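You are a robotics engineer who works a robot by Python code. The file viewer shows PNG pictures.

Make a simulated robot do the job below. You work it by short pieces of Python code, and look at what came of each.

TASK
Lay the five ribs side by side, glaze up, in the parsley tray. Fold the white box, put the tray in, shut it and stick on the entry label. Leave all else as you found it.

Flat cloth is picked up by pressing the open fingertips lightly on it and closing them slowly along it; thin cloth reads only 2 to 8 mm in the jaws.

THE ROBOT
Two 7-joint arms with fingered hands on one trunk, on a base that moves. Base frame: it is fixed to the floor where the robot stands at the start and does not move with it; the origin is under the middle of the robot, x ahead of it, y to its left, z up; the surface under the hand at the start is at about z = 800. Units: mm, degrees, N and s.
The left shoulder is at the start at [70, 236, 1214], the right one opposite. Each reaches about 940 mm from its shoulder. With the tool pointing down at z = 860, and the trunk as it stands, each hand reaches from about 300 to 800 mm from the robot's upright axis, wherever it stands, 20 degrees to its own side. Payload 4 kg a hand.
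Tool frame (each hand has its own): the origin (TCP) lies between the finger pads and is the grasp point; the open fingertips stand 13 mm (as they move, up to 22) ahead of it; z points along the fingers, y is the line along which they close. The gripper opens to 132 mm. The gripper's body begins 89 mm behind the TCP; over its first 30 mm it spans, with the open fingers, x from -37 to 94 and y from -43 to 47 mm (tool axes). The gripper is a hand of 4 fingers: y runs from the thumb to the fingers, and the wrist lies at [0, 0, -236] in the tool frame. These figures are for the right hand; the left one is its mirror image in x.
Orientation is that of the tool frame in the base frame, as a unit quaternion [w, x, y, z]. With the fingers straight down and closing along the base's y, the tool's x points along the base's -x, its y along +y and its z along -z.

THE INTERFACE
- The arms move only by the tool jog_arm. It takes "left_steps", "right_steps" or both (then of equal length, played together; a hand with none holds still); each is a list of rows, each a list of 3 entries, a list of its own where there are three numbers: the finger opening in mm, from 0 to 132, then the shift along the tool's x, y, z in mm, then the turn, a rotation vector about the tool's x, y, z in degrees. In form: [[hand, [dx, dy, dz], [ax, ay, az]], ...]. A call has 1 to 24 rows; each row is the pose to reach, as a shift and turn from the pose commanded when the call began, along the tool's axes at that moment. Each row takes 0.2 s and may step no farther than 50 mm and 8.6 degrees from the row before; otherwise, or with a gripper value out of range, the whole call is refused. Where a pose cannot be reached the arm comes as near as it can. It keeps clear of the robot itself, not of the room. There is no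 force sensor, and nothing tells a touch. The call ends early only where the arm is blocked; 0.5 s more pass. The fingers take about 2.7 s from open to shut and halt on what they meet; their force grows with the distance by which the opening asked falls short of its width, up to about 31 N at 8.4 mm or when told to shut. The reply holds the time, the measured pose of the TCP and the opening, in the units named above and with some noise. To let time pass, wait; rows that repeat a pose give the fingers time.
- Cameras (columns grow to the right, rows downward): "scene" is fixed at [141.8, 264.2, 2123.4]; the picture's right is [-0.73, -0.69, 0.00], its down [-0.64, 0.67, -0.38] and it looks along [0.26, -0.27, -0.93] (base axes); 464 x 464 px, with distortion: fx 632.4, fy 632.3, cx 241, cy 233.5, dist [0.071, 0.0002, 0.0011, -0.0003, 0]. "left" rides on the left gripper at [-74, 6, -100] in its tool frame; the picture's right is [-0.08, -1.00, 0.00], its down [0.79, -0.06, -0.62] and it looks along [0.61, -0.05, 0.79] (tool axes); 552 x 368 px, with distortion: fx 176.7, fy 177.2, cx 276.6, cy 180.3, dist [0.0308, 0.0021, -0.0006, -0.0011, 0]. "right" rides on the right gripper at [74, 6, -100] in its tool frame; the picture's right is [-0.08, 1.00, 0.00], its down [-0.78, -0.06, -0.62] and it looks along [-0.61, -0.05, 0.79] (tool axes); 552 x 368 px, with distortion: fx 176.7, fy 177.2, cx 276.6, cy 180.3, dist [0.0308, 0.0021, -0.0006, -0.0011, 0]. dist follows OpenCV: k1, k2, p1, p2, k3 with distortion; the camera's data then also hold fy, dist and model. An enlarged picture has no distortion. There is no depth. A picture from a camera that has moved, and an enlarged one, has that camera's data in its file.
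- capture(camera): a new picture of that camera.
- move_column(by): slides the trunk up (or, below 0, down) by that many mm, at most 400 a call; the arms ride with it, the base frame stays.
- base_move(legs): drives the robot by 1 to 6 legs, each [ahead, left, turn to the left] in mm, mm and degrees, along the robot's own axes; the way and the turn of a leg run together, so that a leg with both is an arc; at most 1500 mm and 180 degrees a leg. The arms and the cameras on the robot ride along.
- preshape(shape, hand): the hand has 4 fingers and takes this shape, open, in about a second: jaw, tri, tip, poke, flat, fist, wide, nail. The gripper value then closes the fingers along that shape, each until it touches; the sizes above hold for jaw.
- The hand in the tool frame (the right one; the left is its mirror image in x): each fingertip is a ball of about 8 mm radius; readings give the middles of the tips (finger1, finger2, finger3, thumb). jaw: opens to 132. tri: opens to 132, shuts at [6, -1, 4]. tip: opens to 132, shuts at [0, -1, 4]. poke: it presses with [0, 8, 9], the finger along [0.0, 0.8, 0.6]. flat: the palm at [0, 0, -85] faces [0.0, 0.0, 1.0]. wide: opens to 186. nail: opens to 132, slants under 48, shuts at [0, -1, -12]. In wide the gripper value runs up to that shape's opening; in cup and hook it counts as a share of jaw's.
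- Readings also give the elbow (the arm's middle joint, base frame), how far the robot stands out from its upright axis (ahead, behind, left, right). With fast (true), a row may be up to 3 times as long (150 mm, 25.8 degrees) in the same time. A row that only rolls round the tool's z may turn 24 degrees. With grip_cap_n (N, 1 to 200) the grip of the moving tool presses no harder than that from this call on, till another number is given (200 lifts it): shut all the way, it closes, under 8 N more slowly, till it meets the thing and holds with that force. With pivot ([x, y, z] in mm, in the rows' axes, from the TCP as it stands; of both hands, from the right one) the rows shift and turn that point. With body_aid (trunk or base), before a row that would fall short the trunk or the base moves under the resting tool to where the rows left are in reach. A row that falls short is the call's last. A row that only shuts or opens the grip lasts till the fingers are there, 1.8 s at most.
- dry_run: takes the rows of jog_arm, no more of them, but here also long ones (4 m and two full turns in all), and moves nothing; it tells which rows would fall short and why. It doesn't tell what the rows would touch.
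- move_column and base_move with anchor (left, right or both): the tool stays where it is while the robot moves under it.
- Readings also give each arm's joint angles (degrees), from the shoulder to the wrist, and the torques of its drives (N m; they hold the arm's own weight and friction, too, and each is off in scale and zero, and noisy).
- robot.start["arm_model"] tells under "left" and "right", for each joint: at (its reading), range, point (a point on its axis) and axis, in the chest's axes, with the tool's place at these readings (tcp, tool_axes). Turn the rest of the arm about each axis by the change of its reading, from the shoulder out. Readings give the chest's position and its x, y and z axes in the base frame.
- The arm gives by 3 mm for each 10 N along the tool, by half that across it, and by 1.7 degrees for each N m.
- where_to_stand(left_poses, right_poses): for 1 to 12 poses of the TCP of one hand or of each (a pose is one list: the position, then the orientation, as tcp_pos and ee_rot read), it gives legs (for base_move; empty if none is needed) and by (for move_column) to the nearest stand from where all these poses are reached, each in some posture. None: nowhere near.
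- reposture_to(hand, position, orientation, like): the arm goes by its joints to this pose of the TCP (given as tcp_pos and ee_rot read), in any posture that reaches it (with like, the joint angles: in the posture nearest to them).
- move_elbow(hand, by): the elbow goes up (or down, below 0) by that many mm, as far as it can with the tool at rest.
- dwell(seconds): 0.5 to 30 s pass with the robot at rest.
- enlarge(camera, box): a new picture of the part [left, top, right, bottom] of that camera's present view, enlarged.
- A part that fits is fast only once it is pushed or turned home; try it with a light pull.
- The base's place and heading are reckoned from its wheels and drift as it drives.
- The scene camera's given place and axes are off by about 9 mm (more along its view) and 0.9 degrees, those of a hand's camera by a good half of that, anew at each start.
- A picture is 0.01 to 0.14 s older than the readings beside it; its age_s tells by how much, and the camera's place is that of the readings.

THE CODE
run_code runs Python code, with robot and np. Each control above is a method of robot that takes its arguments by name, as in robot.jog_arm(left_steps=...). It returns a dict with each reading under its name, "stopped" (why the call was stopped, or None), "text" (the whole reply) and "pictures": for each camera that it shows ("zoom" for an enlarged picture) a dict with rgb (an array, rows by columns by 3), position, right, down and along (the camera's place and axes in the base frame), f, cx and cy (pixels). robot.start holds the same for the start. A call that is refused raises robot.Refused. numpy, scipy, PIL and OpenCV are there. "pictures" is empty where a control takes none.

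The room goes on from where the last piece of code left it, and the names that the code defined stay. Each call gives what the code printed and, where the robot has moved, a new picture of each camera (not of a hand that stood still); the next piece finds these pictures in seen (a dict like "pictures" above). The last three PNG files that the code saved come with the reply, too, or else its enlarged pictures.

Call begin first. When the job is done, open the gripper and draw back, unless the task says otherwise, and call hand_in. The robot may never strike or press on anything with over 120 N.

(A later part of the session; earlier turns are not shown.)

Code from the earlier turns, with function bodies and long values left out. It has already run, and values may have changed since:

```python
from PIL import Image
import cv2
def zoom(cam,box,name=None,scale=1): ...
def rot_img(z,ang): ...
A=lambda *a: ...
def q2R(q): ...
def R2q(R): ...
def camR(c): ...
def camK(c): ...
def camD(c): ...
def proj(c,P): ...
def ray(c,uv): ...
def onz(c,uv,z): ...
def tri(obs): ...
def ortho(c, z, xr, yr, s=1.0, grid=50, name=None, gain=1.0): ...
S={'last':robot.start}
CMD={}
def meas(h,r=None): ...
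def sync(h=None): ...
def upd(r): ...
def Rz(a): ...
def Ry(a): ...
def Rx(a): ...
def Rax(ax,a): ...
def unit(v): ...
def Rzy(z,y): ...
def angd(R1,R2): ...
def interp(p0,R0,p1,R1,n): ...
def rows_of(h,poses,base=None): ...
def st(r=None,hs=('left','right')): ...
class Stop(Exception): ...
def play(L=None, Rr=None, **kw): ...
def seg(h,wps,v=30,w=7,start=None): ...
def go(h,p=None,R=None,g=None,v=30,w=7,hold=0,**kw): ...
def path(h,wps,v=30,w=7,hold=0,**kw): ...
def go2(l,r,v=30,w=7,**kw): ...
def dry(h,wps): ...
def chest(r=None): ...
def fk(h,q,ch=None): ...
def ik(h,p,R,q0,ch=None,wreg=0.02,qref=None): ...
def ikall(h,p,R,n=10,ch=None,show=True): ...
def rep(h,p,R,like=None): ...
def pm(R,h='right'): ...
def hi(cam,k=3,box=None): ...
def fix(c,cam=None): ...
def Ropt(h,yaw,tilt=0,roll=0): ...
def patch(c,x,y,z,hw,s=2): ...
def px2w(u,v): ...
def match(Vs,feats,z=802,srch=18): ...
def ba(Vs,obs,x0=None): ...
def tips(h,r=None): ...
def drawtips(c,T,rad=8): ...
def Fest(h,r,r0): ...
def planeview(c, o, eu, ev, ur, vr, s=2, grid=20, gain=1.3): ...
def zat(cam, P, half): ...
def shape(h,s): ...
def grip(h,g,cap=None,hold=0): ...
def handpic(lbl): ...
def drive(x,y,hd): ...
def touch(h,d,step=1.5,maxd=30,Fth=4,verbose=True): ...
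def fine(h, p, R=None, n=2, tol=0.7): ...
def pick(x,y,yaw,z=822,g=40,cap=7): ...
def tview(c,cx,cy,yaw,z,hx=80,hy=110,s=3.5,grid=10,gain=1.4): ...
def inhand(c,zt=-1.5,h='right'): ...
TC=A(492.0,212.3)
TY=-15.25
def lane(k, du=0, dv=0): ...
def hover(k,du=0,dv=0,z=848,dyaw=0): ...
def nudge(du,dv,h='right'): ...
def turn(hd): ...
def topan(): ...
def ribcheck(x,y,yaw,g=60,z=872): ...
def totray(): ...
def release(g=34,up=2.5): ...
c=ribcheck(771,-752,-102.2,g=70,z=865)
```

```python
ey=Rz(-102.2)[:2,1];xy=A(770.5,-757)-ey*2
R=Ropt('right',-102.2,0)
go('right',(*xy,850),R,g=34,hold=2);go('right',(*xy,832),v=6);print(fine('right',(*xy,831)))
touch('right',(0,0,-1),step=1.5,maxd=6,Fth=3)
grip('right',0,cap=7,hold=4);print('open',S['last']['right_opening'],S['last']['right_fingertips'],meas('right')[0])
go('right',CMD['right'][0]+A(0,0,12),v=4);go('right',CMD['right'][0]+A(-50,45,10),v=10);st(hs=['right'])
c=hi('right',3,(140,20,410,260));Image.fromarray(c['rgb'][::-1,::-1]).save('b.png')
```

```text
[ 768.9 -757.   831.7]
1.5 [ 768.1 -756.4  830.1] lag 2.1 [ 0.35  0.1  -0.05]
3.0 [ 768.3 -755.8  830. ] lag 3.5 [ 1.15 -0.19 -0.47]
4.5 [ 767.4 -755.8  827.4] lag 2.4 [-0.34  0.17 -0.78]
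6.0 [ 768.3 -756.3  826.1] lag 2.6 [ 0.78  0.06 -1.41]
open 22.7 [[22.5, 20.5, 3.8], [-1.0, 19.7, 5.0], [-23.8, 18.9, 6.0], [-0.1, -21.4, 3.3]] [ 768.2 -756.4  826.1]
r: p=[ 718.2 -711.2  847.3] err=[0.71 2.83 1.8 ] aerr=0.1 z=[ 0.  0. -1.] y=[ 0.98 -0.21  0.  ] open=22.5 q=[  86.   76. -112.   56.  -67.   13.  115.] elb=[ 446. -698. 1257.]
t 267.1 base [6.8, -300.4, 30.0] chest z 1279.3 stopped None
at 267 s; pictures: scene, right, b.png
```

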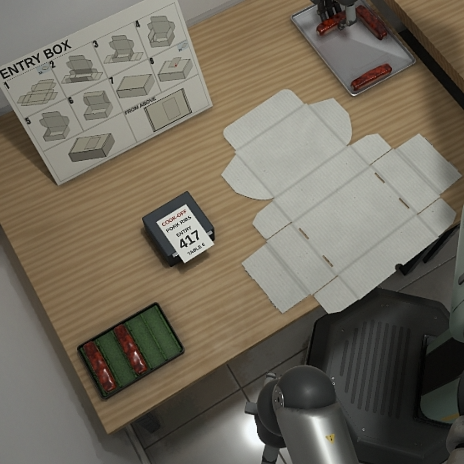

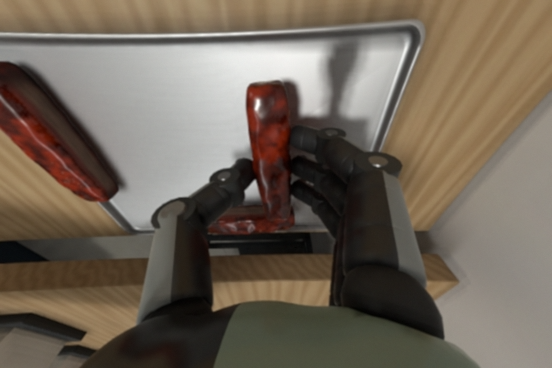

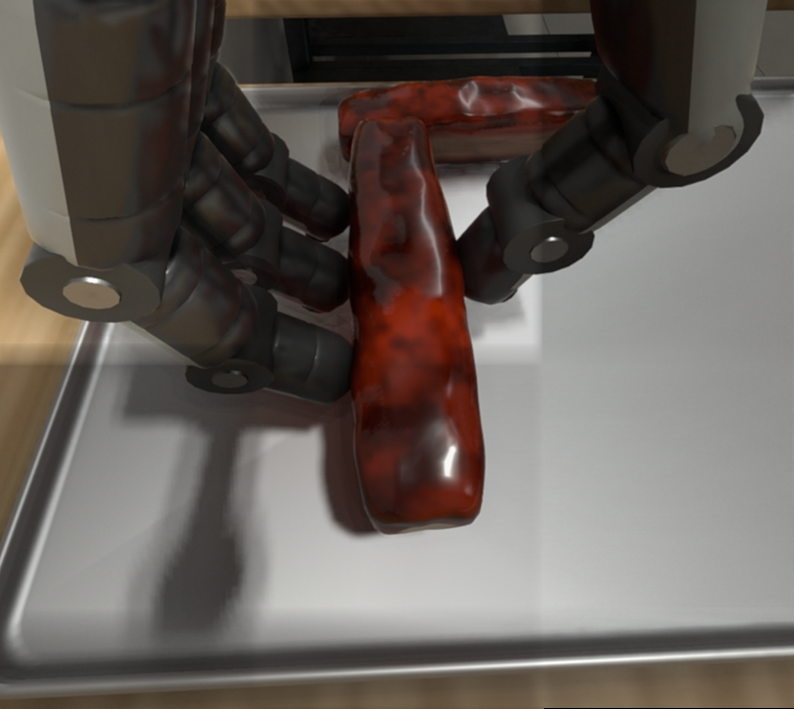

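```python
def ribdiff(c0,c1):
    a=cv2.cvtColor(c0['rgb'],cv2.COLOR_RGB2GRAY).astype(np.float32);b=cv2.cvtColor(c1['rgb'],cv2.COLOR_RGB2GRAY).astype(np.float32)
    return np.hstack([c0['rgb'],c1['rgb']])
z0=zoom('right',[215,70,335,230])
go('right',(670,-680,850),v=20);go('right',(690,-690,880),v=40);upd(robot.dwell(seconds=10));go('right',(670,-680,850),v=40)
z1=zoom('right',[215,70,335,230]);print(S['last']['right_opening'],S['last']['right_fingertips'])
Image.fromarray(ribdiff(z0,z1)).resize((1104,736)).save('a.png')
```

```text
22.5 [[22.5, 20.5, 3.8], [-0.2, 20.0, 4.7], [-23.8, 18.9, 6.0], [-0.1, -21.4, 3.3]]
at 280 s; pictures: scene, right, a.png
```

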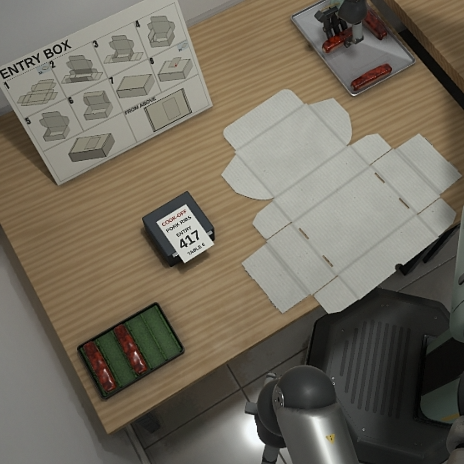

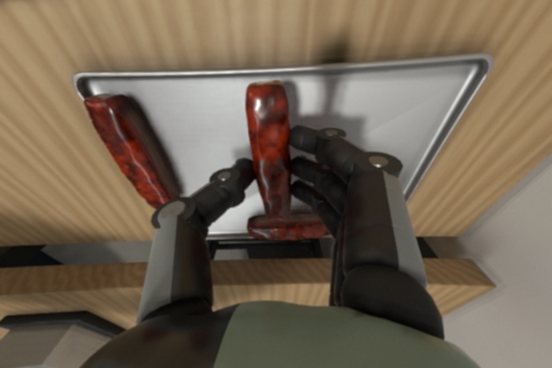

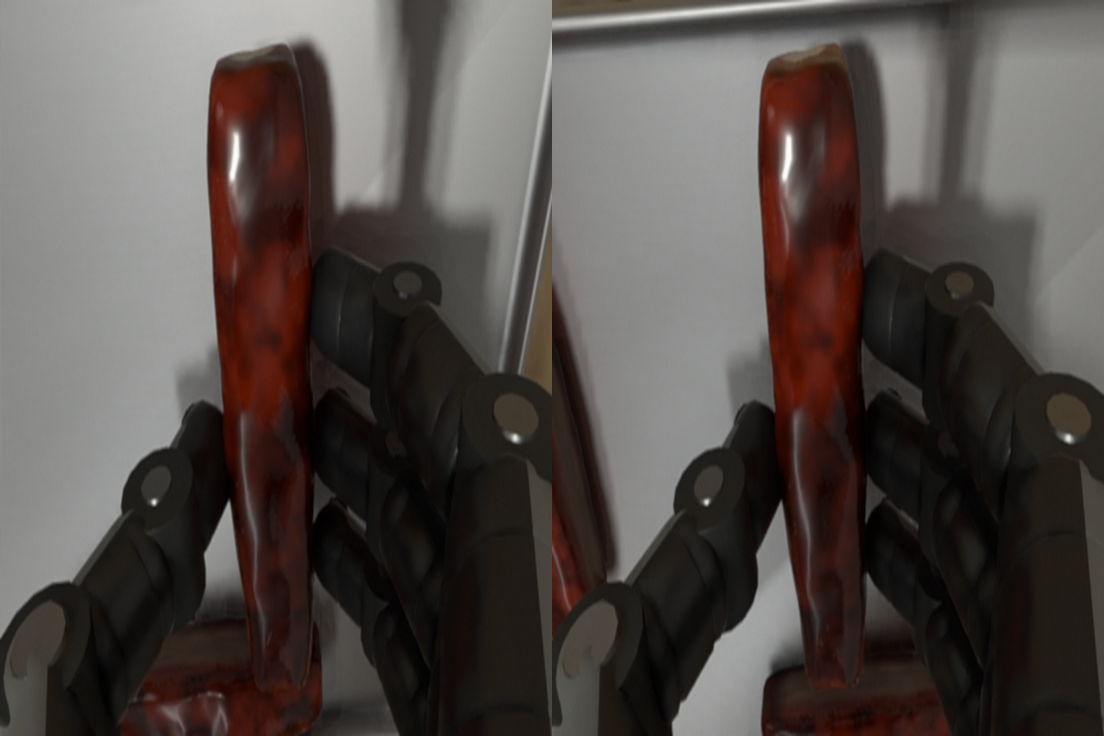

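```python
def totray(hd=84):
    go('right',CMD['right'][0]*A(1,1,0)+A(-20,30,890))
    if S['last']['chest position'][2]<1310: upd(robot.move_column(by=1333-S['last']['chest position'][2]));sync()
    bx,by,bh=S['last']['robot x, y, heading']
    go('right',A(bx,by,970)+Rz(bh)@A(511,-260,0),Ropt('right',bh-85,0));turn(hd)
    go('right',(*(TC+A(20,0)),900),Ropt('right',TY,0),v=20,hold=3);st(hs=['right'])
    c=hi('right',3,(110,0,450,240));print('open',S['last']['right_opening'])
    Image.fromarray(np.hstack([tview(c,*TC,TY,822),inhand(c,2)])).save('a.png');return c
TC=TC+Rz(TY)[:2,1]*4-Rz(TY)[:2,0]*1.5
c=totray()
```

```text
base [5.1, -301.6, 83.4] None
r: p=[510.7 216.3 897.3] err=[-0.9  -0.25 -2.7 ] aerr=0.2 z=[ 0.  0. -1.] y=[0.26 0.97 0.  ] open=23.4 q=[  94.   51. -121.   74.  -64.   10.  123.] elb=[ 527.  -46. 1328.]
t 292.7 base [5.1, -301.6, 83.3] chest z 1328.6 stopped None
open 23.4
at 293 s; pictures: scene, right, left, a.png
```

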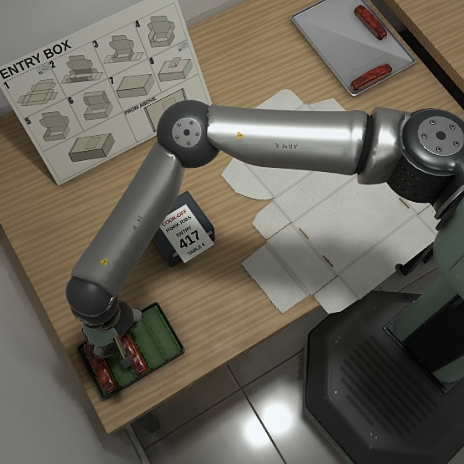

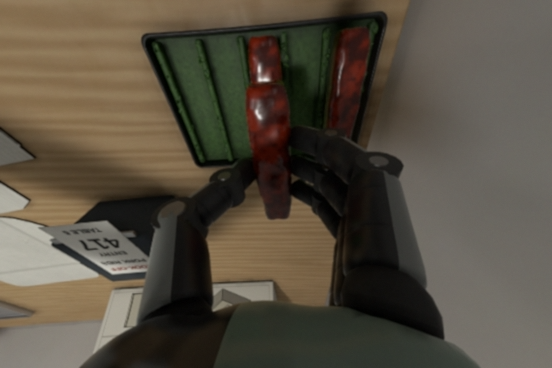

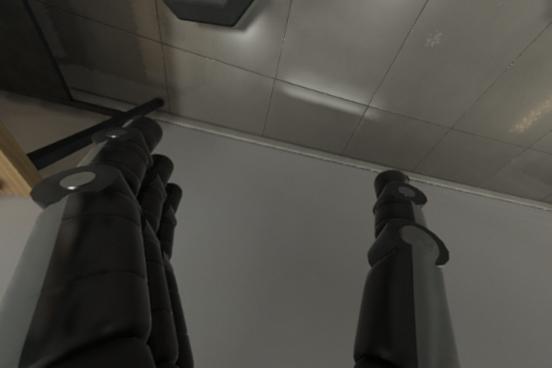

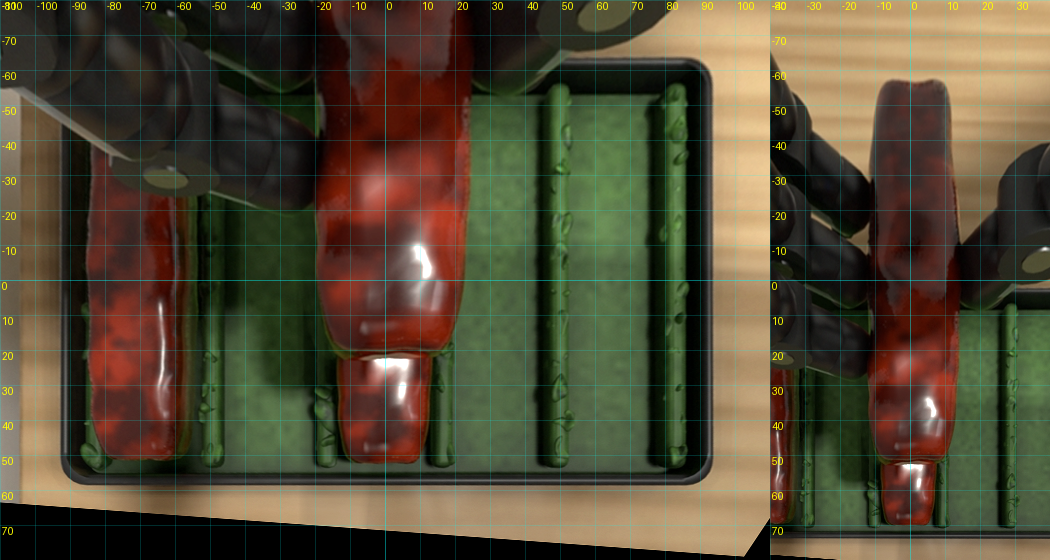

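```python
TC=TC+Rz(TY)[:2,0]*2.5
def hover(k,du=0,dv=0,z=848,dyaw=0,zt=2):
    xy=lane(k,du,dv);R=Ropt('right',TY+dyaw,0)
    go('right',(*xy,z+30),R,v=15);go('right',(*xy,z),v=6);print(fine('right',(*xy,z)))
    c=hi('right',3,(110,0,450,240));p,R=meas('right')
    Image.fromarray(np.hstack([tview(c,*TC,TY,822),tview(c,*TC,TY,p[2]-zt)])).save('a.png');return c
c=hover(1,0.7,-2.7,z=853)
```

```text
[500.  249.3 853. ]
at 296 s; pictures: scene, right, a.png
```

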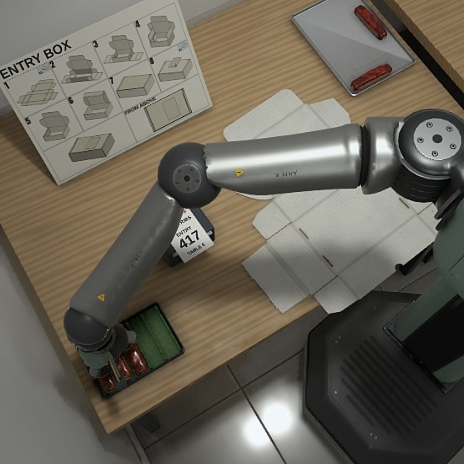

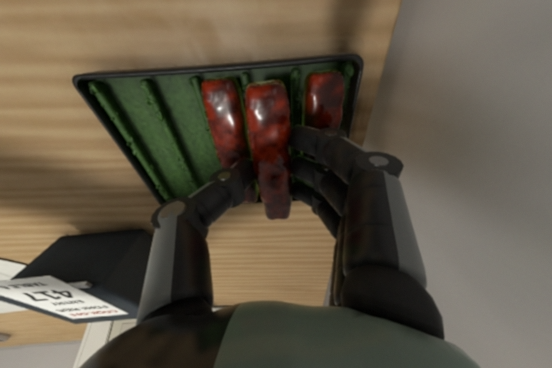

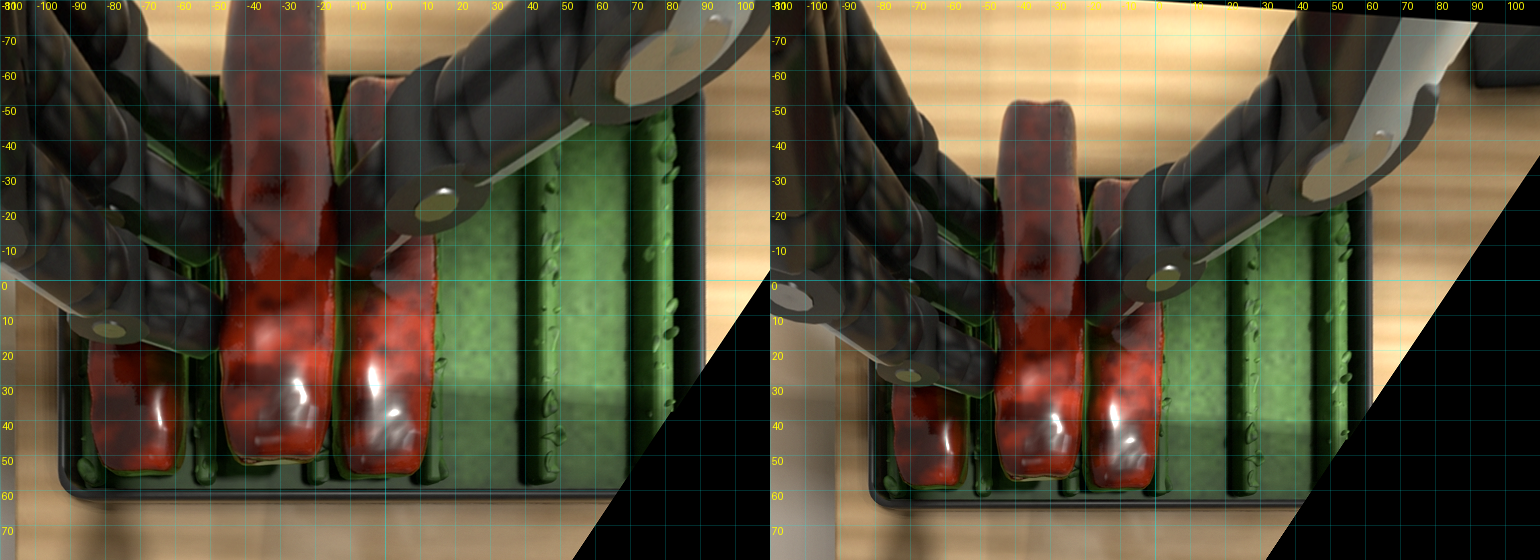

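```python
nudge(-2.3,-0.5)
p=CMD['right'][0].copy();go('right',(p[0],p[1],p[2]-8),v=3)
touch('right',(0,0,-1),step=1.5,maxd=9,Fth=2.5)
c=release(g=31,up=2.5)
```

```text
1.5 [501.9 251.9 845.1] lag 1.6 [-0.43 -2.25  2.85]
at 305 s; pictures: scene, right, b.png
```

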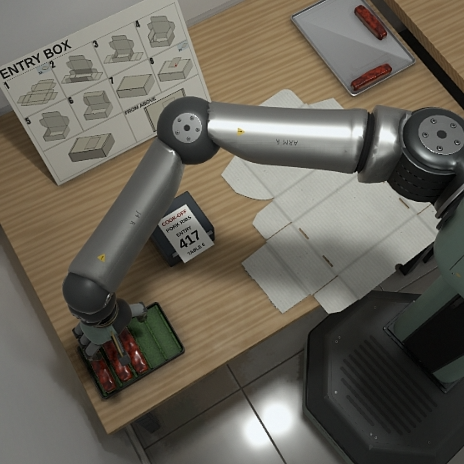

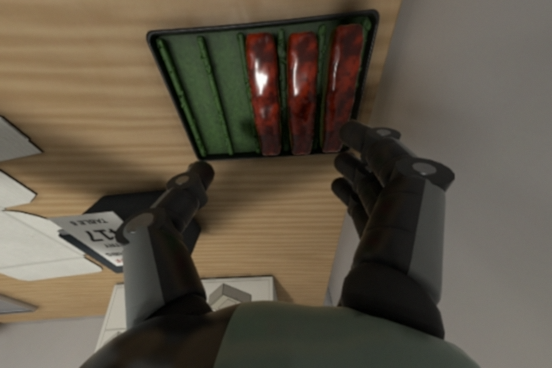

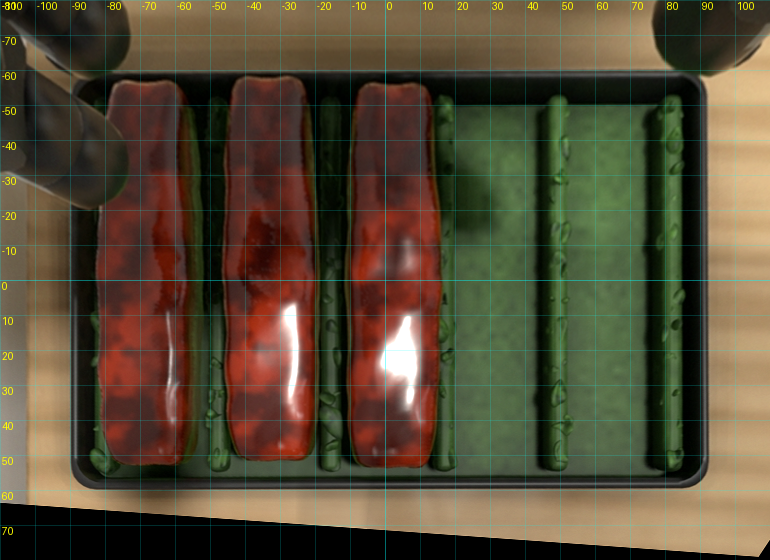

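```python
def topan():
    bx,by,bh=S['last']['robot x, y, heading']
    go('right',A(bx,by,975)+Rz(bh)@A(511,-260,0),Ropt('right',bh-85,0));turn(14.8)
topan()
go('right',(560,-655,910),Ropt('right',-104,0),g=70)
c=ribcheck(557,-660,-104.3,g=70,z=865)
Image.fromarray(np.hstack([tview(c,557,-660,-104.3,z,hx=80,hy=60,s=5) for z in (824,813)])).save('a.png')
```

```text
base [5.8, -296.2, 16.2] None
r: p=[ 557.  -660.3  863.8] err=[ 0.25  0.1  -0.9 ] aerr=0.3 z=[-0. -0. -1.] y=[ 0.97 -0.24 -0.  ] open=70.1 q=[  95.   74. -123.   97.  -62.   -2.  141.] elb=[ 341. -788. 1315.]
t 317.6 base [5.7, -296.1, 16.2] chest z 1320.7 stopped None
at 318 s; pictures: scene, right, left, a.png
```

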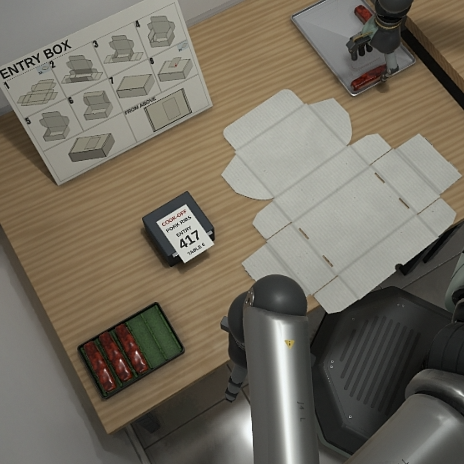

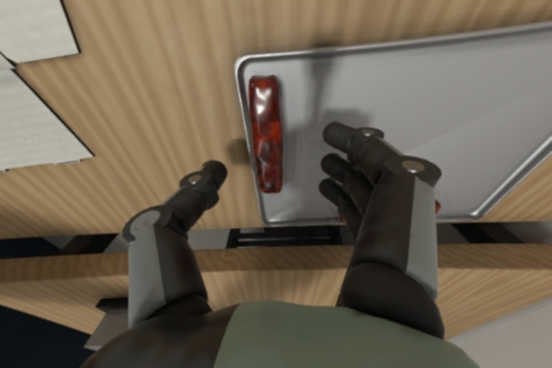

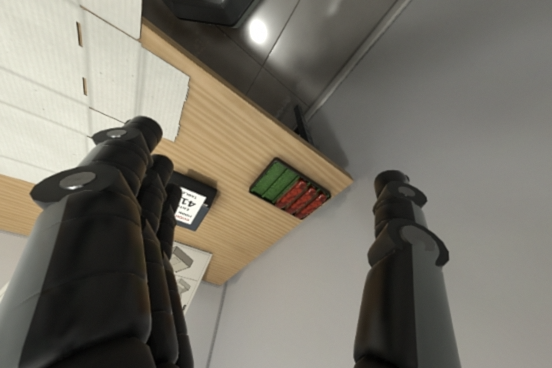

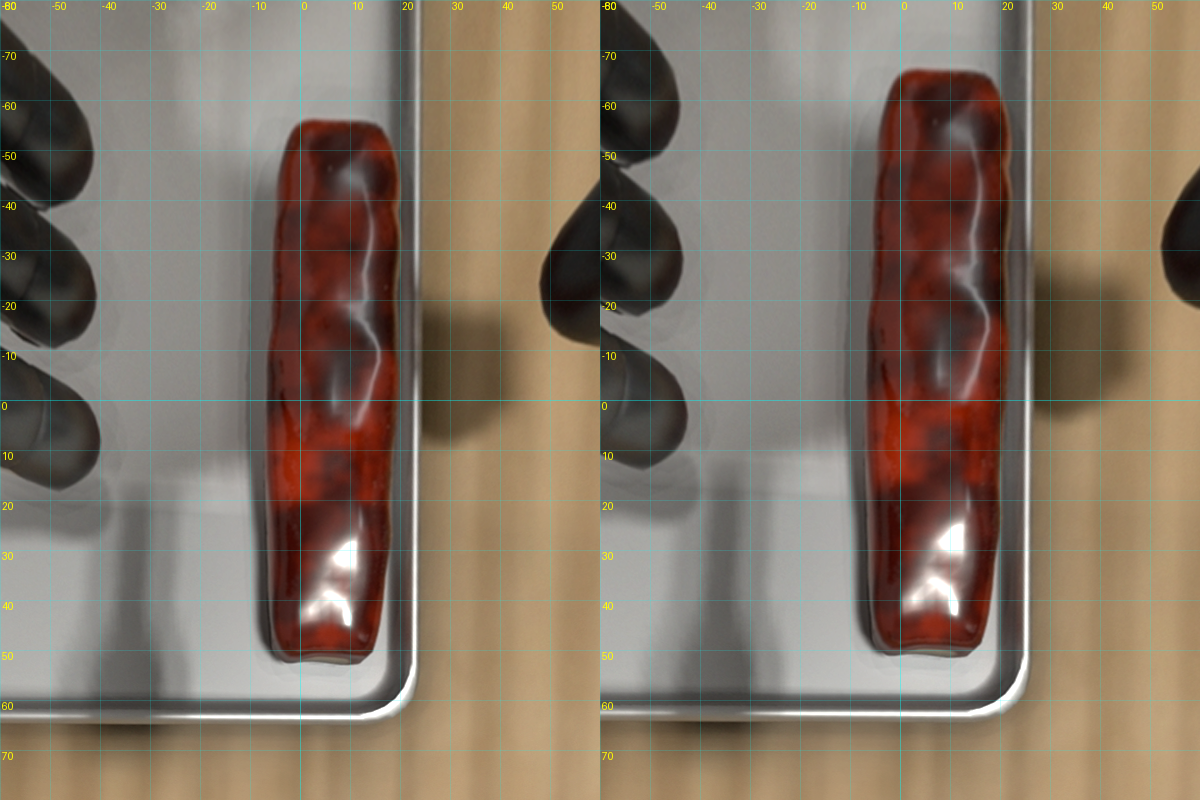

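```python
def pick_hi(xy,yaw,g=36):
    R=Ropt('right',yaw,0)
    go('right',(*xy,850),R,g=g,hold=2);go('right',(*xy,832),v=6);print(fine('right',(*xy,831)))
    p=touch('right',(0,0,-1),step=1.7,maxd=5,Fth=3)
    if p is not None: go('right',CMD['right'][0]+A(0,0,2))
    grip('right',0,cap=7,hold=4);print('open',S['last']['right_opening'],S['last']['right_fingertips'],meas('right')[0])
    go('right',CMD['right'][0]+A(0,0,20),v=4);print('open',S['last']['right_opening'])
Rr=Rz(-104.3);xy=A(557,-660)-6*Rr[:2,1]+2*Rr[:2,0]
pick_hi(xy,-106)
```

```text
[ 550.4 -660.4  830.2]
1.7 [ 550.9 -661.   829.5] lag 0.6 [-0.14  0.27  0.66]
3.4 [ 550.4 -659.3  827.5] lag 0.3 [-0.23 -0.14  1.19]
5.1 [ 550.9 -661.3  826. ] lag 0.5 [ 1.76 -0.58 -1.19]
open 22.2 [[23.0, 19.5, 5.5], [0.6, 19.4, 5.3], [-23.2, 20.5, 5.4], [-0.5, -20.2, 3.7]] [ 550.8 -661.2  826.1]
open 22.2
at 328 s; pictures: scene, right
```

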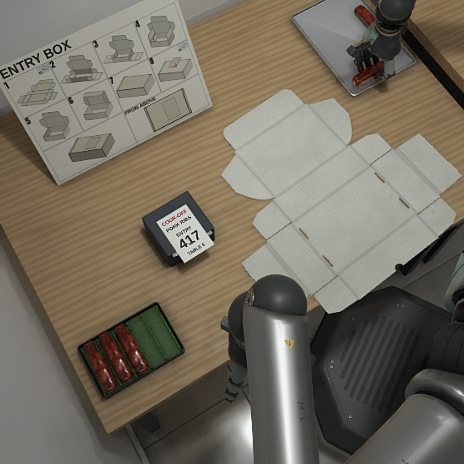

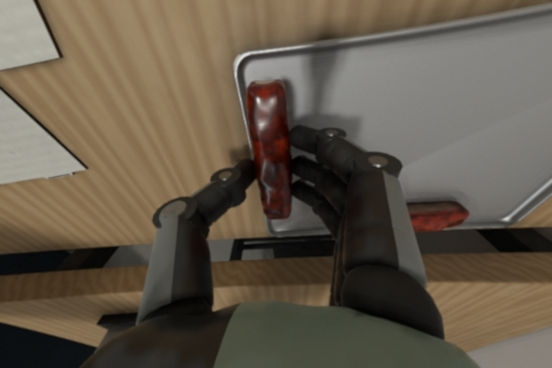

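```python
go('right',CMD['right'][0]+A(0,10,25),Ropt('right',-90,0),v=15)
c=totray()
```

```text
base [9.0, -303.2, 82.5] None
r: p=[511.9 218.  901. ] err=[-2.12  2.1   1.  ] aerr=0.0 z=[ 0.  0. -1.] y=[0.26 0.96 0.  ] open=22.2 q=[  94.   50. -120.   73.  -64.   10.  123.] elb=[ 525.  -50. 1332.]
t 339.0 base [9.0, -303.2, 82.5] chest z 1329.9 stopped None
open 22.2
at 339 s; pictures: scene, right, left, a.png
```

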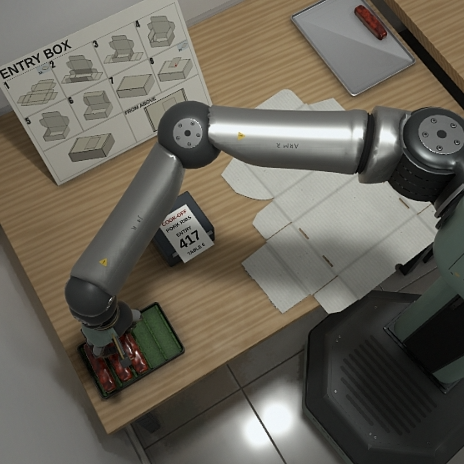

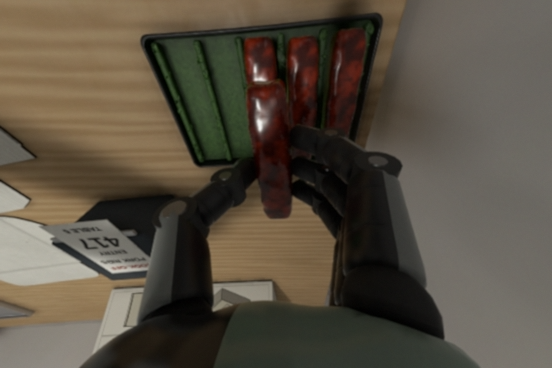

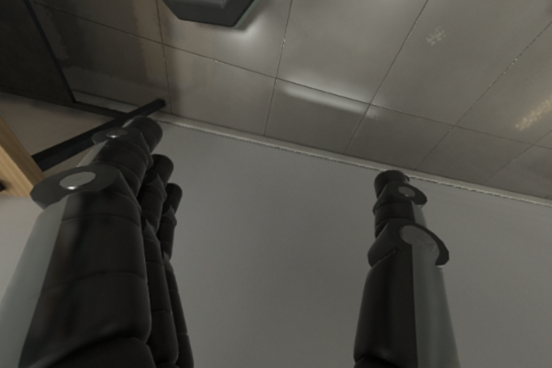

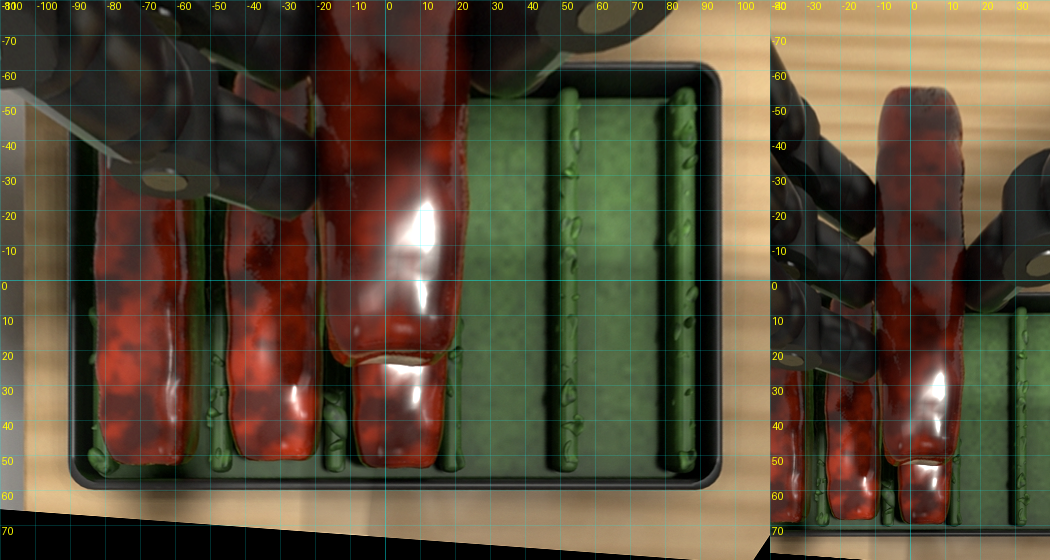

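```python
TC=TC-Rz(TY)[:2,1]*2.0+Rz(TY)[:2,0]*0.3
c=hover(-1,2.0,-1.7,z=853)
```

```text
[483.8 183.7 852.5]
at 345 s; pictures: scene, right, a.png
```

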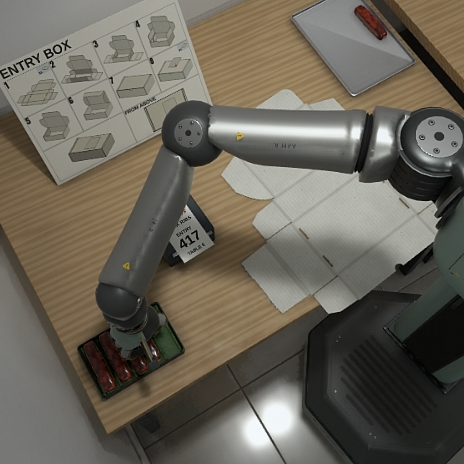

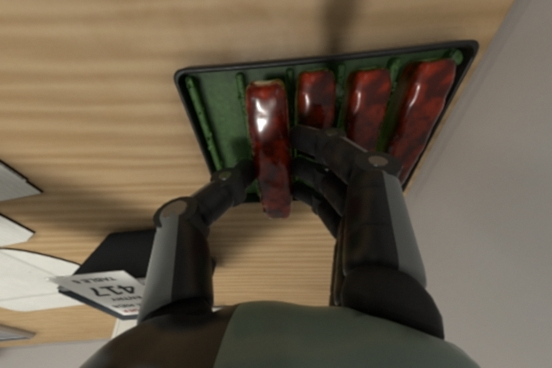

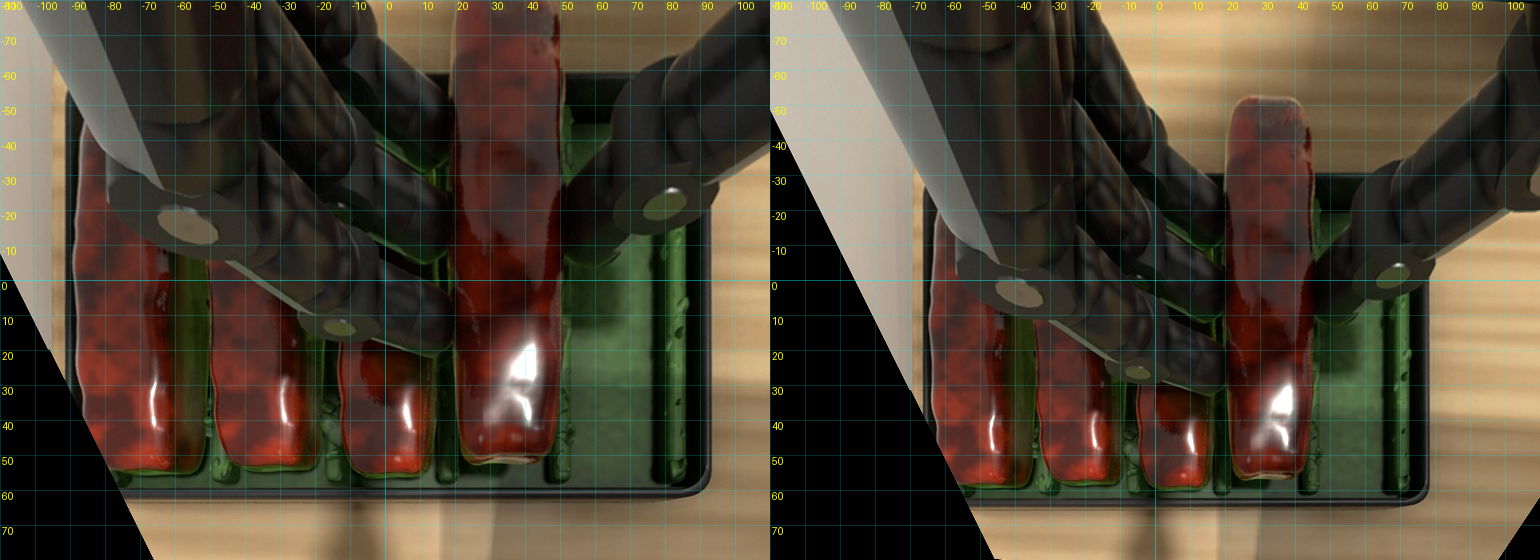

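```python
nudge(1.2,-0.6)
p=CMD['right'][0].copy();go('right',(p[0],p[1],p[2]-7),v=3)
touch('right',(0,0,-1),step=1.5,maxd=9,Fth=2.5)
c=release(g=31,up=2)
topan()
go('right',(650,-700,930),Ropt('right',-14,10),g=132,hold=3);st(hs=['right'])
c1=hi('right',3,(60,0,490,260));
go('right',(660,-660,920),Ropt('right',-100,0),hold=3)
c2=hi('right',3,(60,60,490,300));
ims=[np.array(ortho(c,z,(560,780),(-900,-700),2.5,grid=20,gain=1.3)) for z in (824,868) for c in (c1,c2)]
Image.fromarray(np.vstack([np.hstack(ims[:2]),np.hstack(ims[2:])])).save('a.png')
```

```text
1.5 [483.6 182.6 845.2] lag 0.5 [-0.53 -1.27  1.57]
3.0 [482.7 183.9 843.4] lag 0.1 [-0.45 -2.27  2.78]
base [6.5, -303.3, 15.2] None
r: p=[ 651.7 -701.6  929.6] err=[ 1.7 -1.6 -0.4] aerr=0.2 z=[-0.17  0.04 -0.98] y=[ 0.24  0.97 -0.  ] open=131.6 q=[  98.   52. -132.   56.  -71.   29.   32.] elb=[ 427. -698. 1341.]
t 363.3 base [6.4, -303.3, 15.2] chest z 1329.5 stopped None
at 367 s; pictures: scene, right, left, b.png, a.png
```

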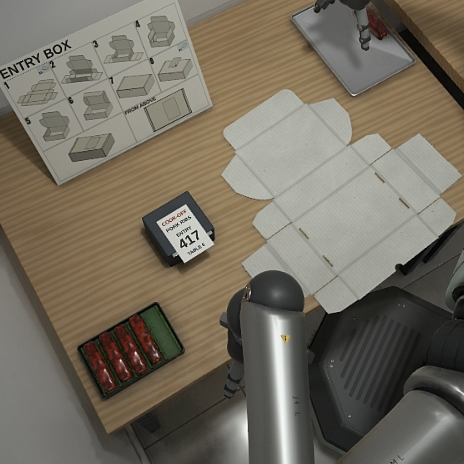

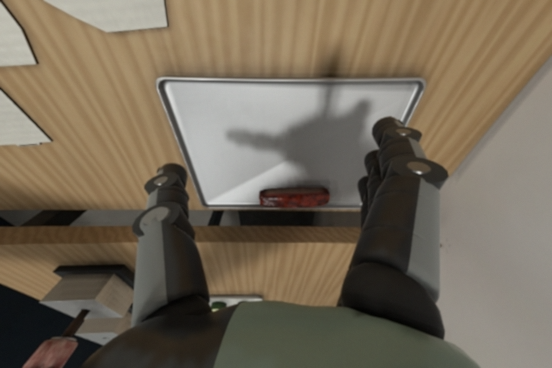

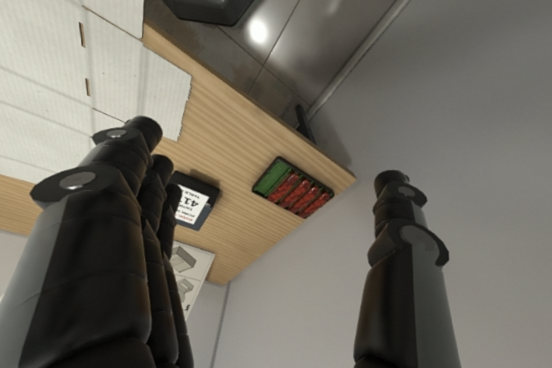

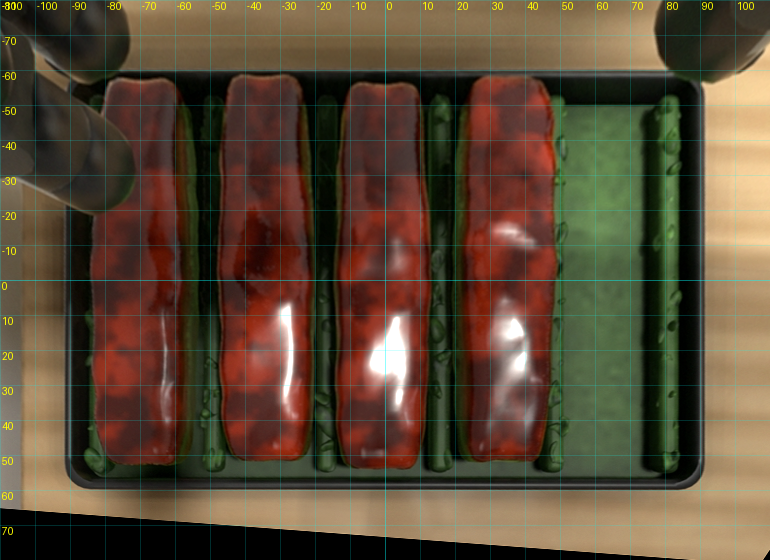

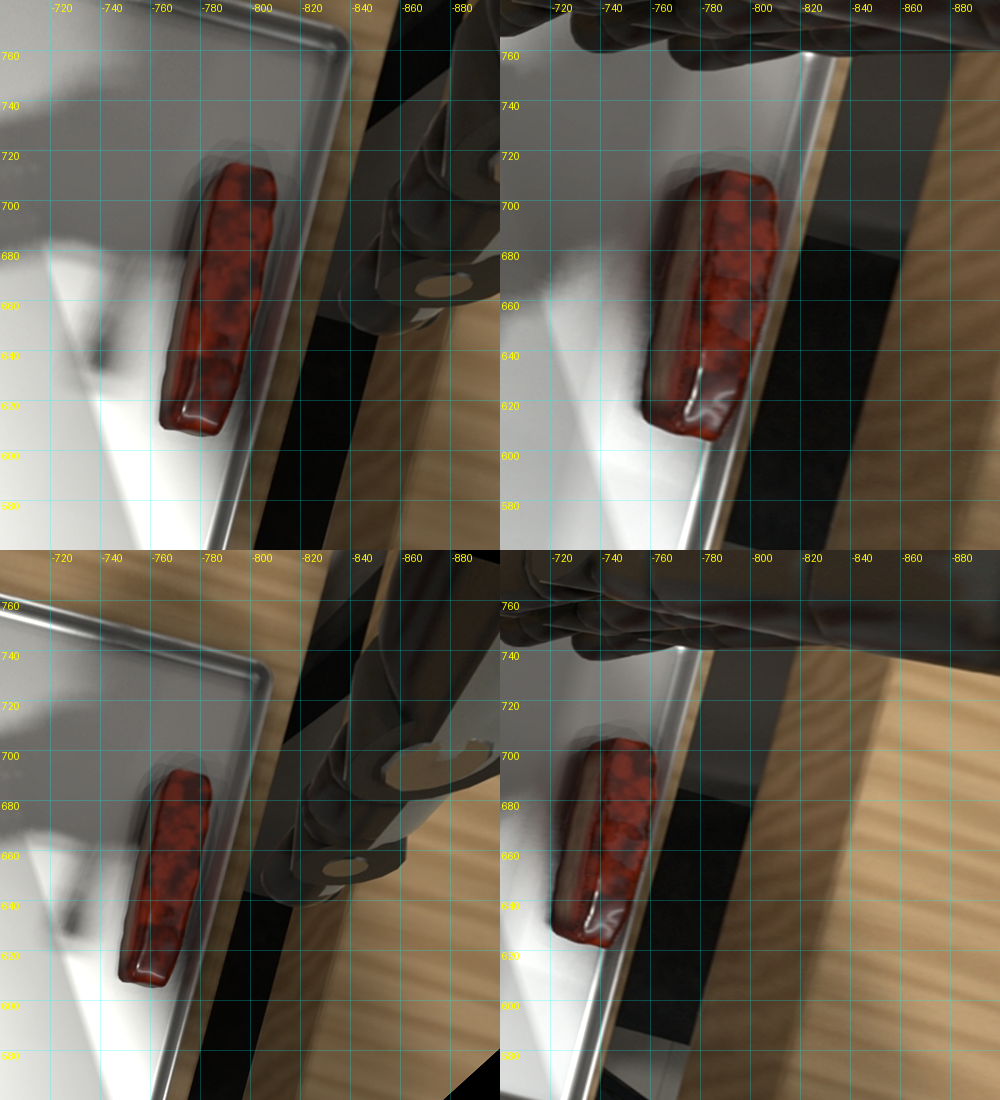

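```python
go('right',(650,-740,900),Ropt('right',-10,0),g=36,hold=4)
go('right',(660,-785,885),v=10);fine('right',(660,-787,880));st(hs=['right'])
c=hi('right',3,(40,0,450,240))
Image.fromarray(np.hstack([planeview(c,(660,-789,z),-Rz(-10)[:,1],-Rz(-10)[:,0],(-40,100),(-80,80),s=4,grid=10) for z in (824,856)])).save('a.png')
```

```text
r: p=[ 659.4 -788.2  880.5] err=[-0.6 -3.5  1.1] aerr=0.2 z=[ 0. -0. -1.] y=[ 0.18  0.98 -0.  ] open=36.7 q=[  88.   62. -120.   53.  -63.   17.   21.] elb=[ 393. -745. 1304.]
t 375.1 base [6.4, -303.3, 15.2] chest z 1325.3 stopped None
at 375 s; pictures: scene, right, a.png
```

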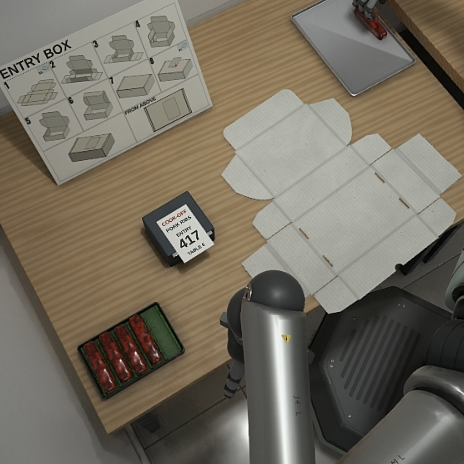

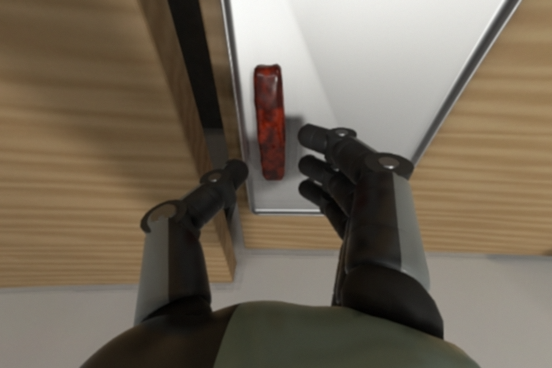

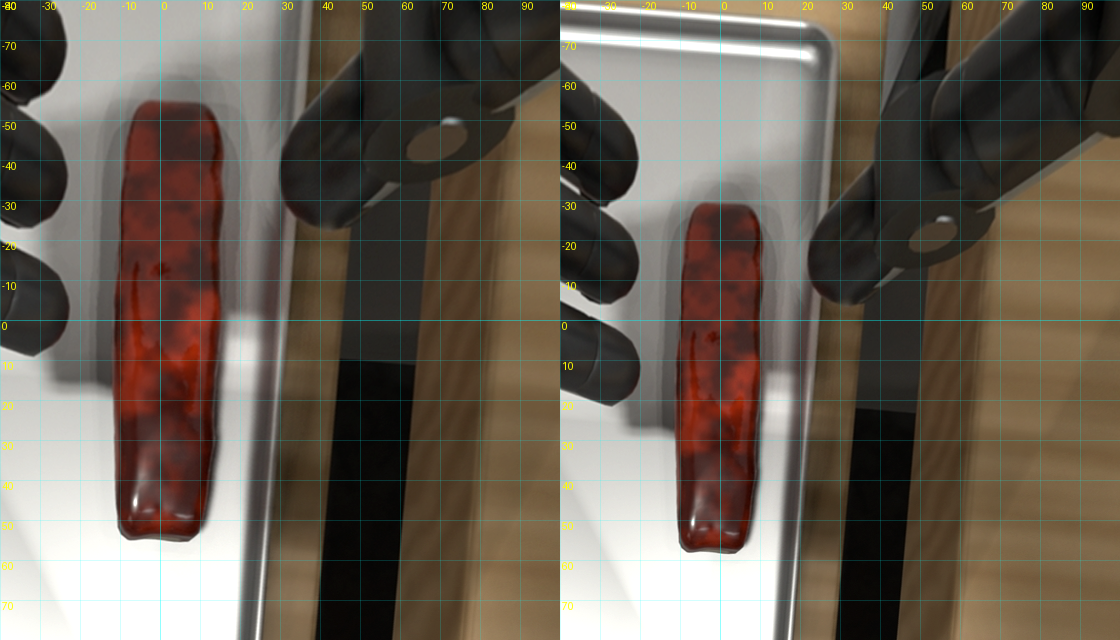

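```python
grip('right',33,hold=2)
pick_hi(A(660,-789.5),-12.3,g=33)
go('right',CMD['right'][0]+A(0,30,30),v=10);go('right',(620,-680,900),Ropt('right',-60,0),v=20)
c=totray()
```

```text
[ 658.9 -789.2  831.7]
1.7 [ 659.3 -788.6  830.5] lag 1.7 [ 0.43  0.97 -0.69]
3.4 [ 660.  -789.6  828.8] lag 1.7 [-0.67  1.23  0.42]
5.1 [ 660.3 -788.9  825.8] lag 0.4 [0.37 0.76 0.13]
open 23.9 [[22.7, 18.3, 5.2], [-0.2, 19.0, 5.2], [-23.5, 17.9, 4.4], [0.0, -21.9, 2.5]] [ 660.2 -788.9  826. ]
open 23.5
base [7.7, -299.4, 84.2] None
r: p=[514.  213.3 899.3] err=[ 0.22 -0.59 -0.7 ] aerr=0.5 z=[ 0.01  0.   -1.  ] y=[0.26 0.96 0.  ] open=24.5 q=[  95.   54. -121.   76.  -65.    9.  124.] elb=[ 530.  -49. 1328.]
t 399.4 base [7.7, -299.4, 84.2] chest z 1324.5 stopped None
open 24.5
at 399 s; pictures: scene, right, left, a.png
```

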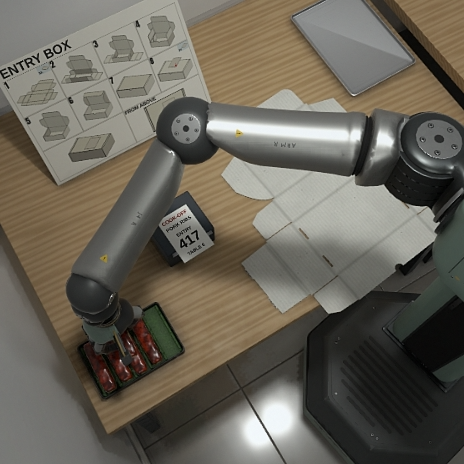

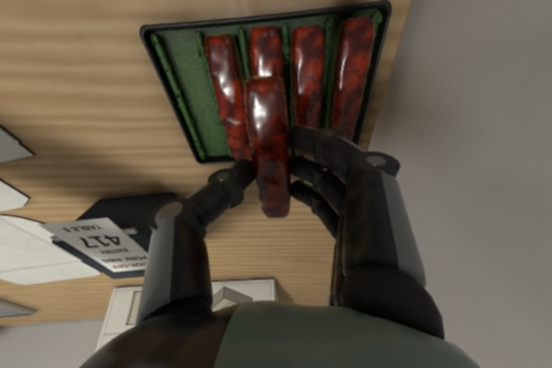

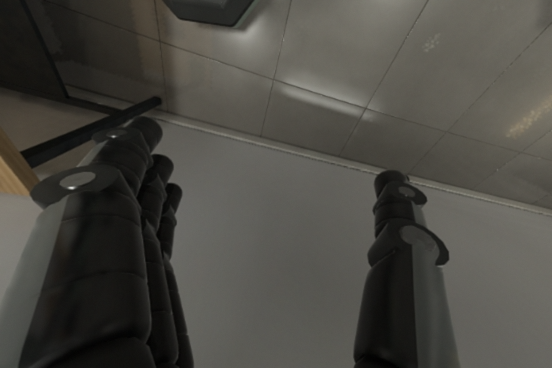

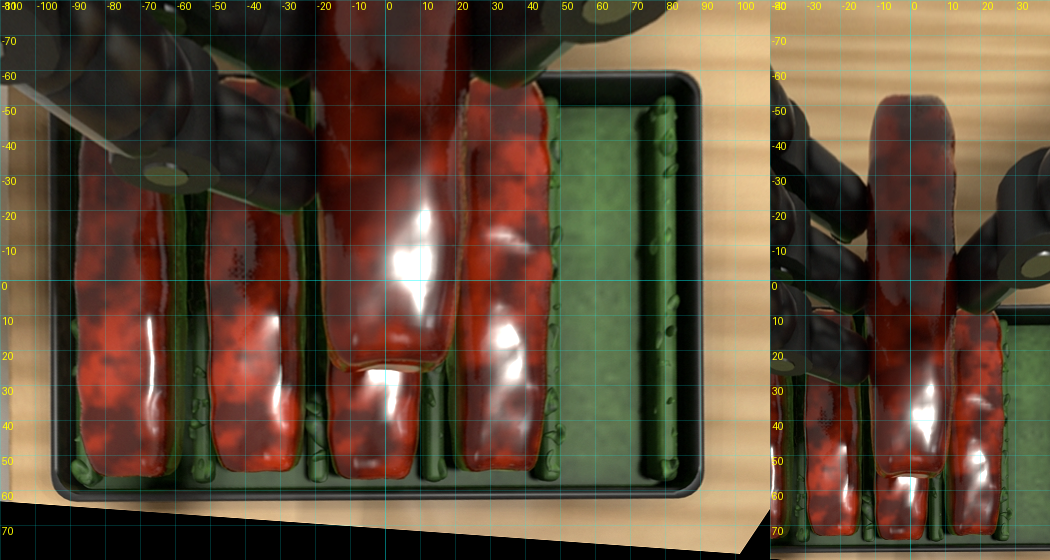

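```python
TC=TC+Rz(TY)[:2,1]*2.5-Rz(TY)[:2,0]*2.5;TY=-14.9
c=hover(-2,0.5,1.5,z=853)
```

```text
[476.2 152.4 852.7]
at 403 s; pictures: scene, right, a.png
```

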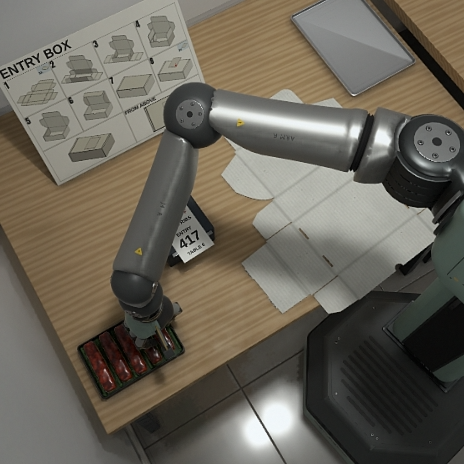

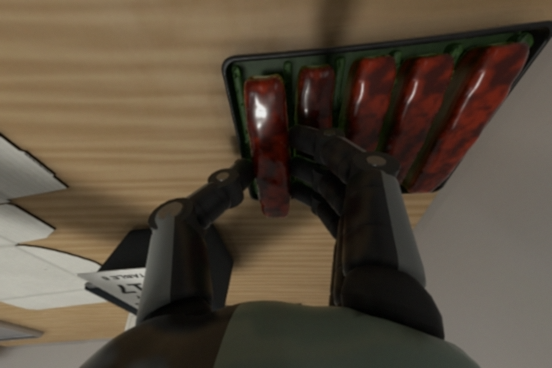

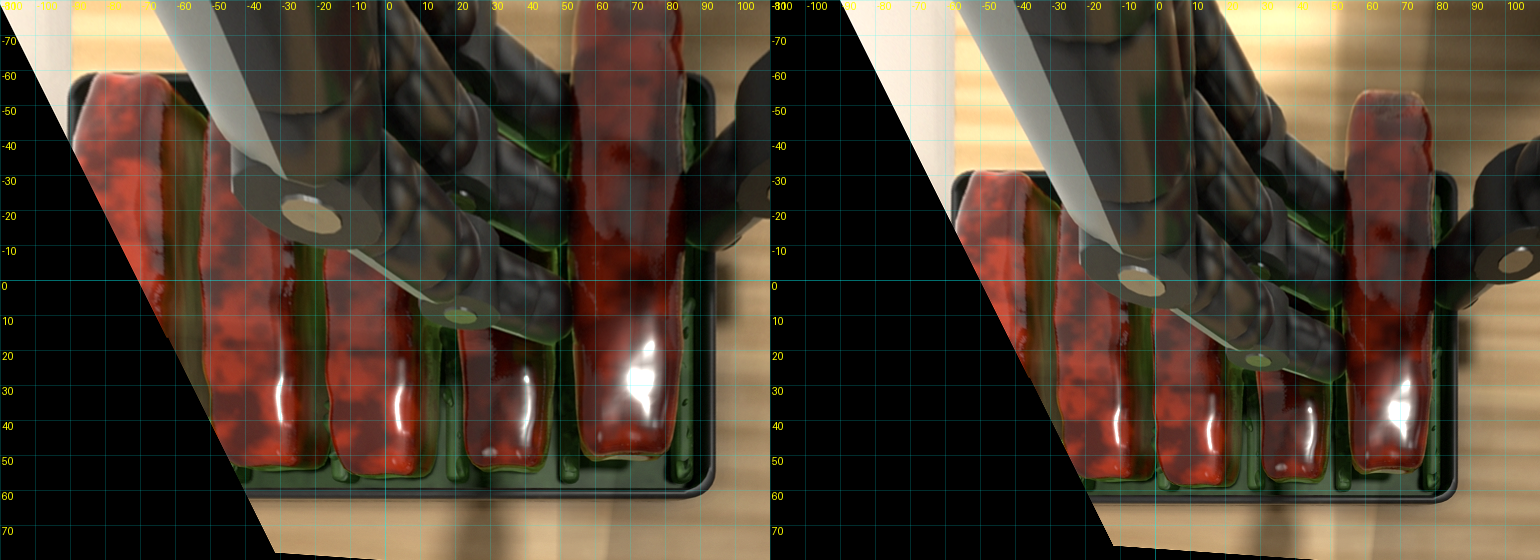

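```python
nudge(1.6,1.0)
p=CMD['right'][0].copy();go('right',(p[0],p[1],p[2]-7),v=3)
touch('right',(0,0,-1),step=1.5,maxd=9,Fth=2.5)
c=release(g=31,up=2)
go('right',(390,235,860),Ropt('right',TY,-15),g=90,hold=2)
c=hi('right',4,(140,80,420,260));Image.fromarray(c['rgb'][::-1,::-1]).save('a.png')
```

```text
1.5 [474.2 151.  843.8] lag -0.7 [-1.11 -0.97  2.83]
at 416 s; pictures: scene, right, b.png, a.png
```

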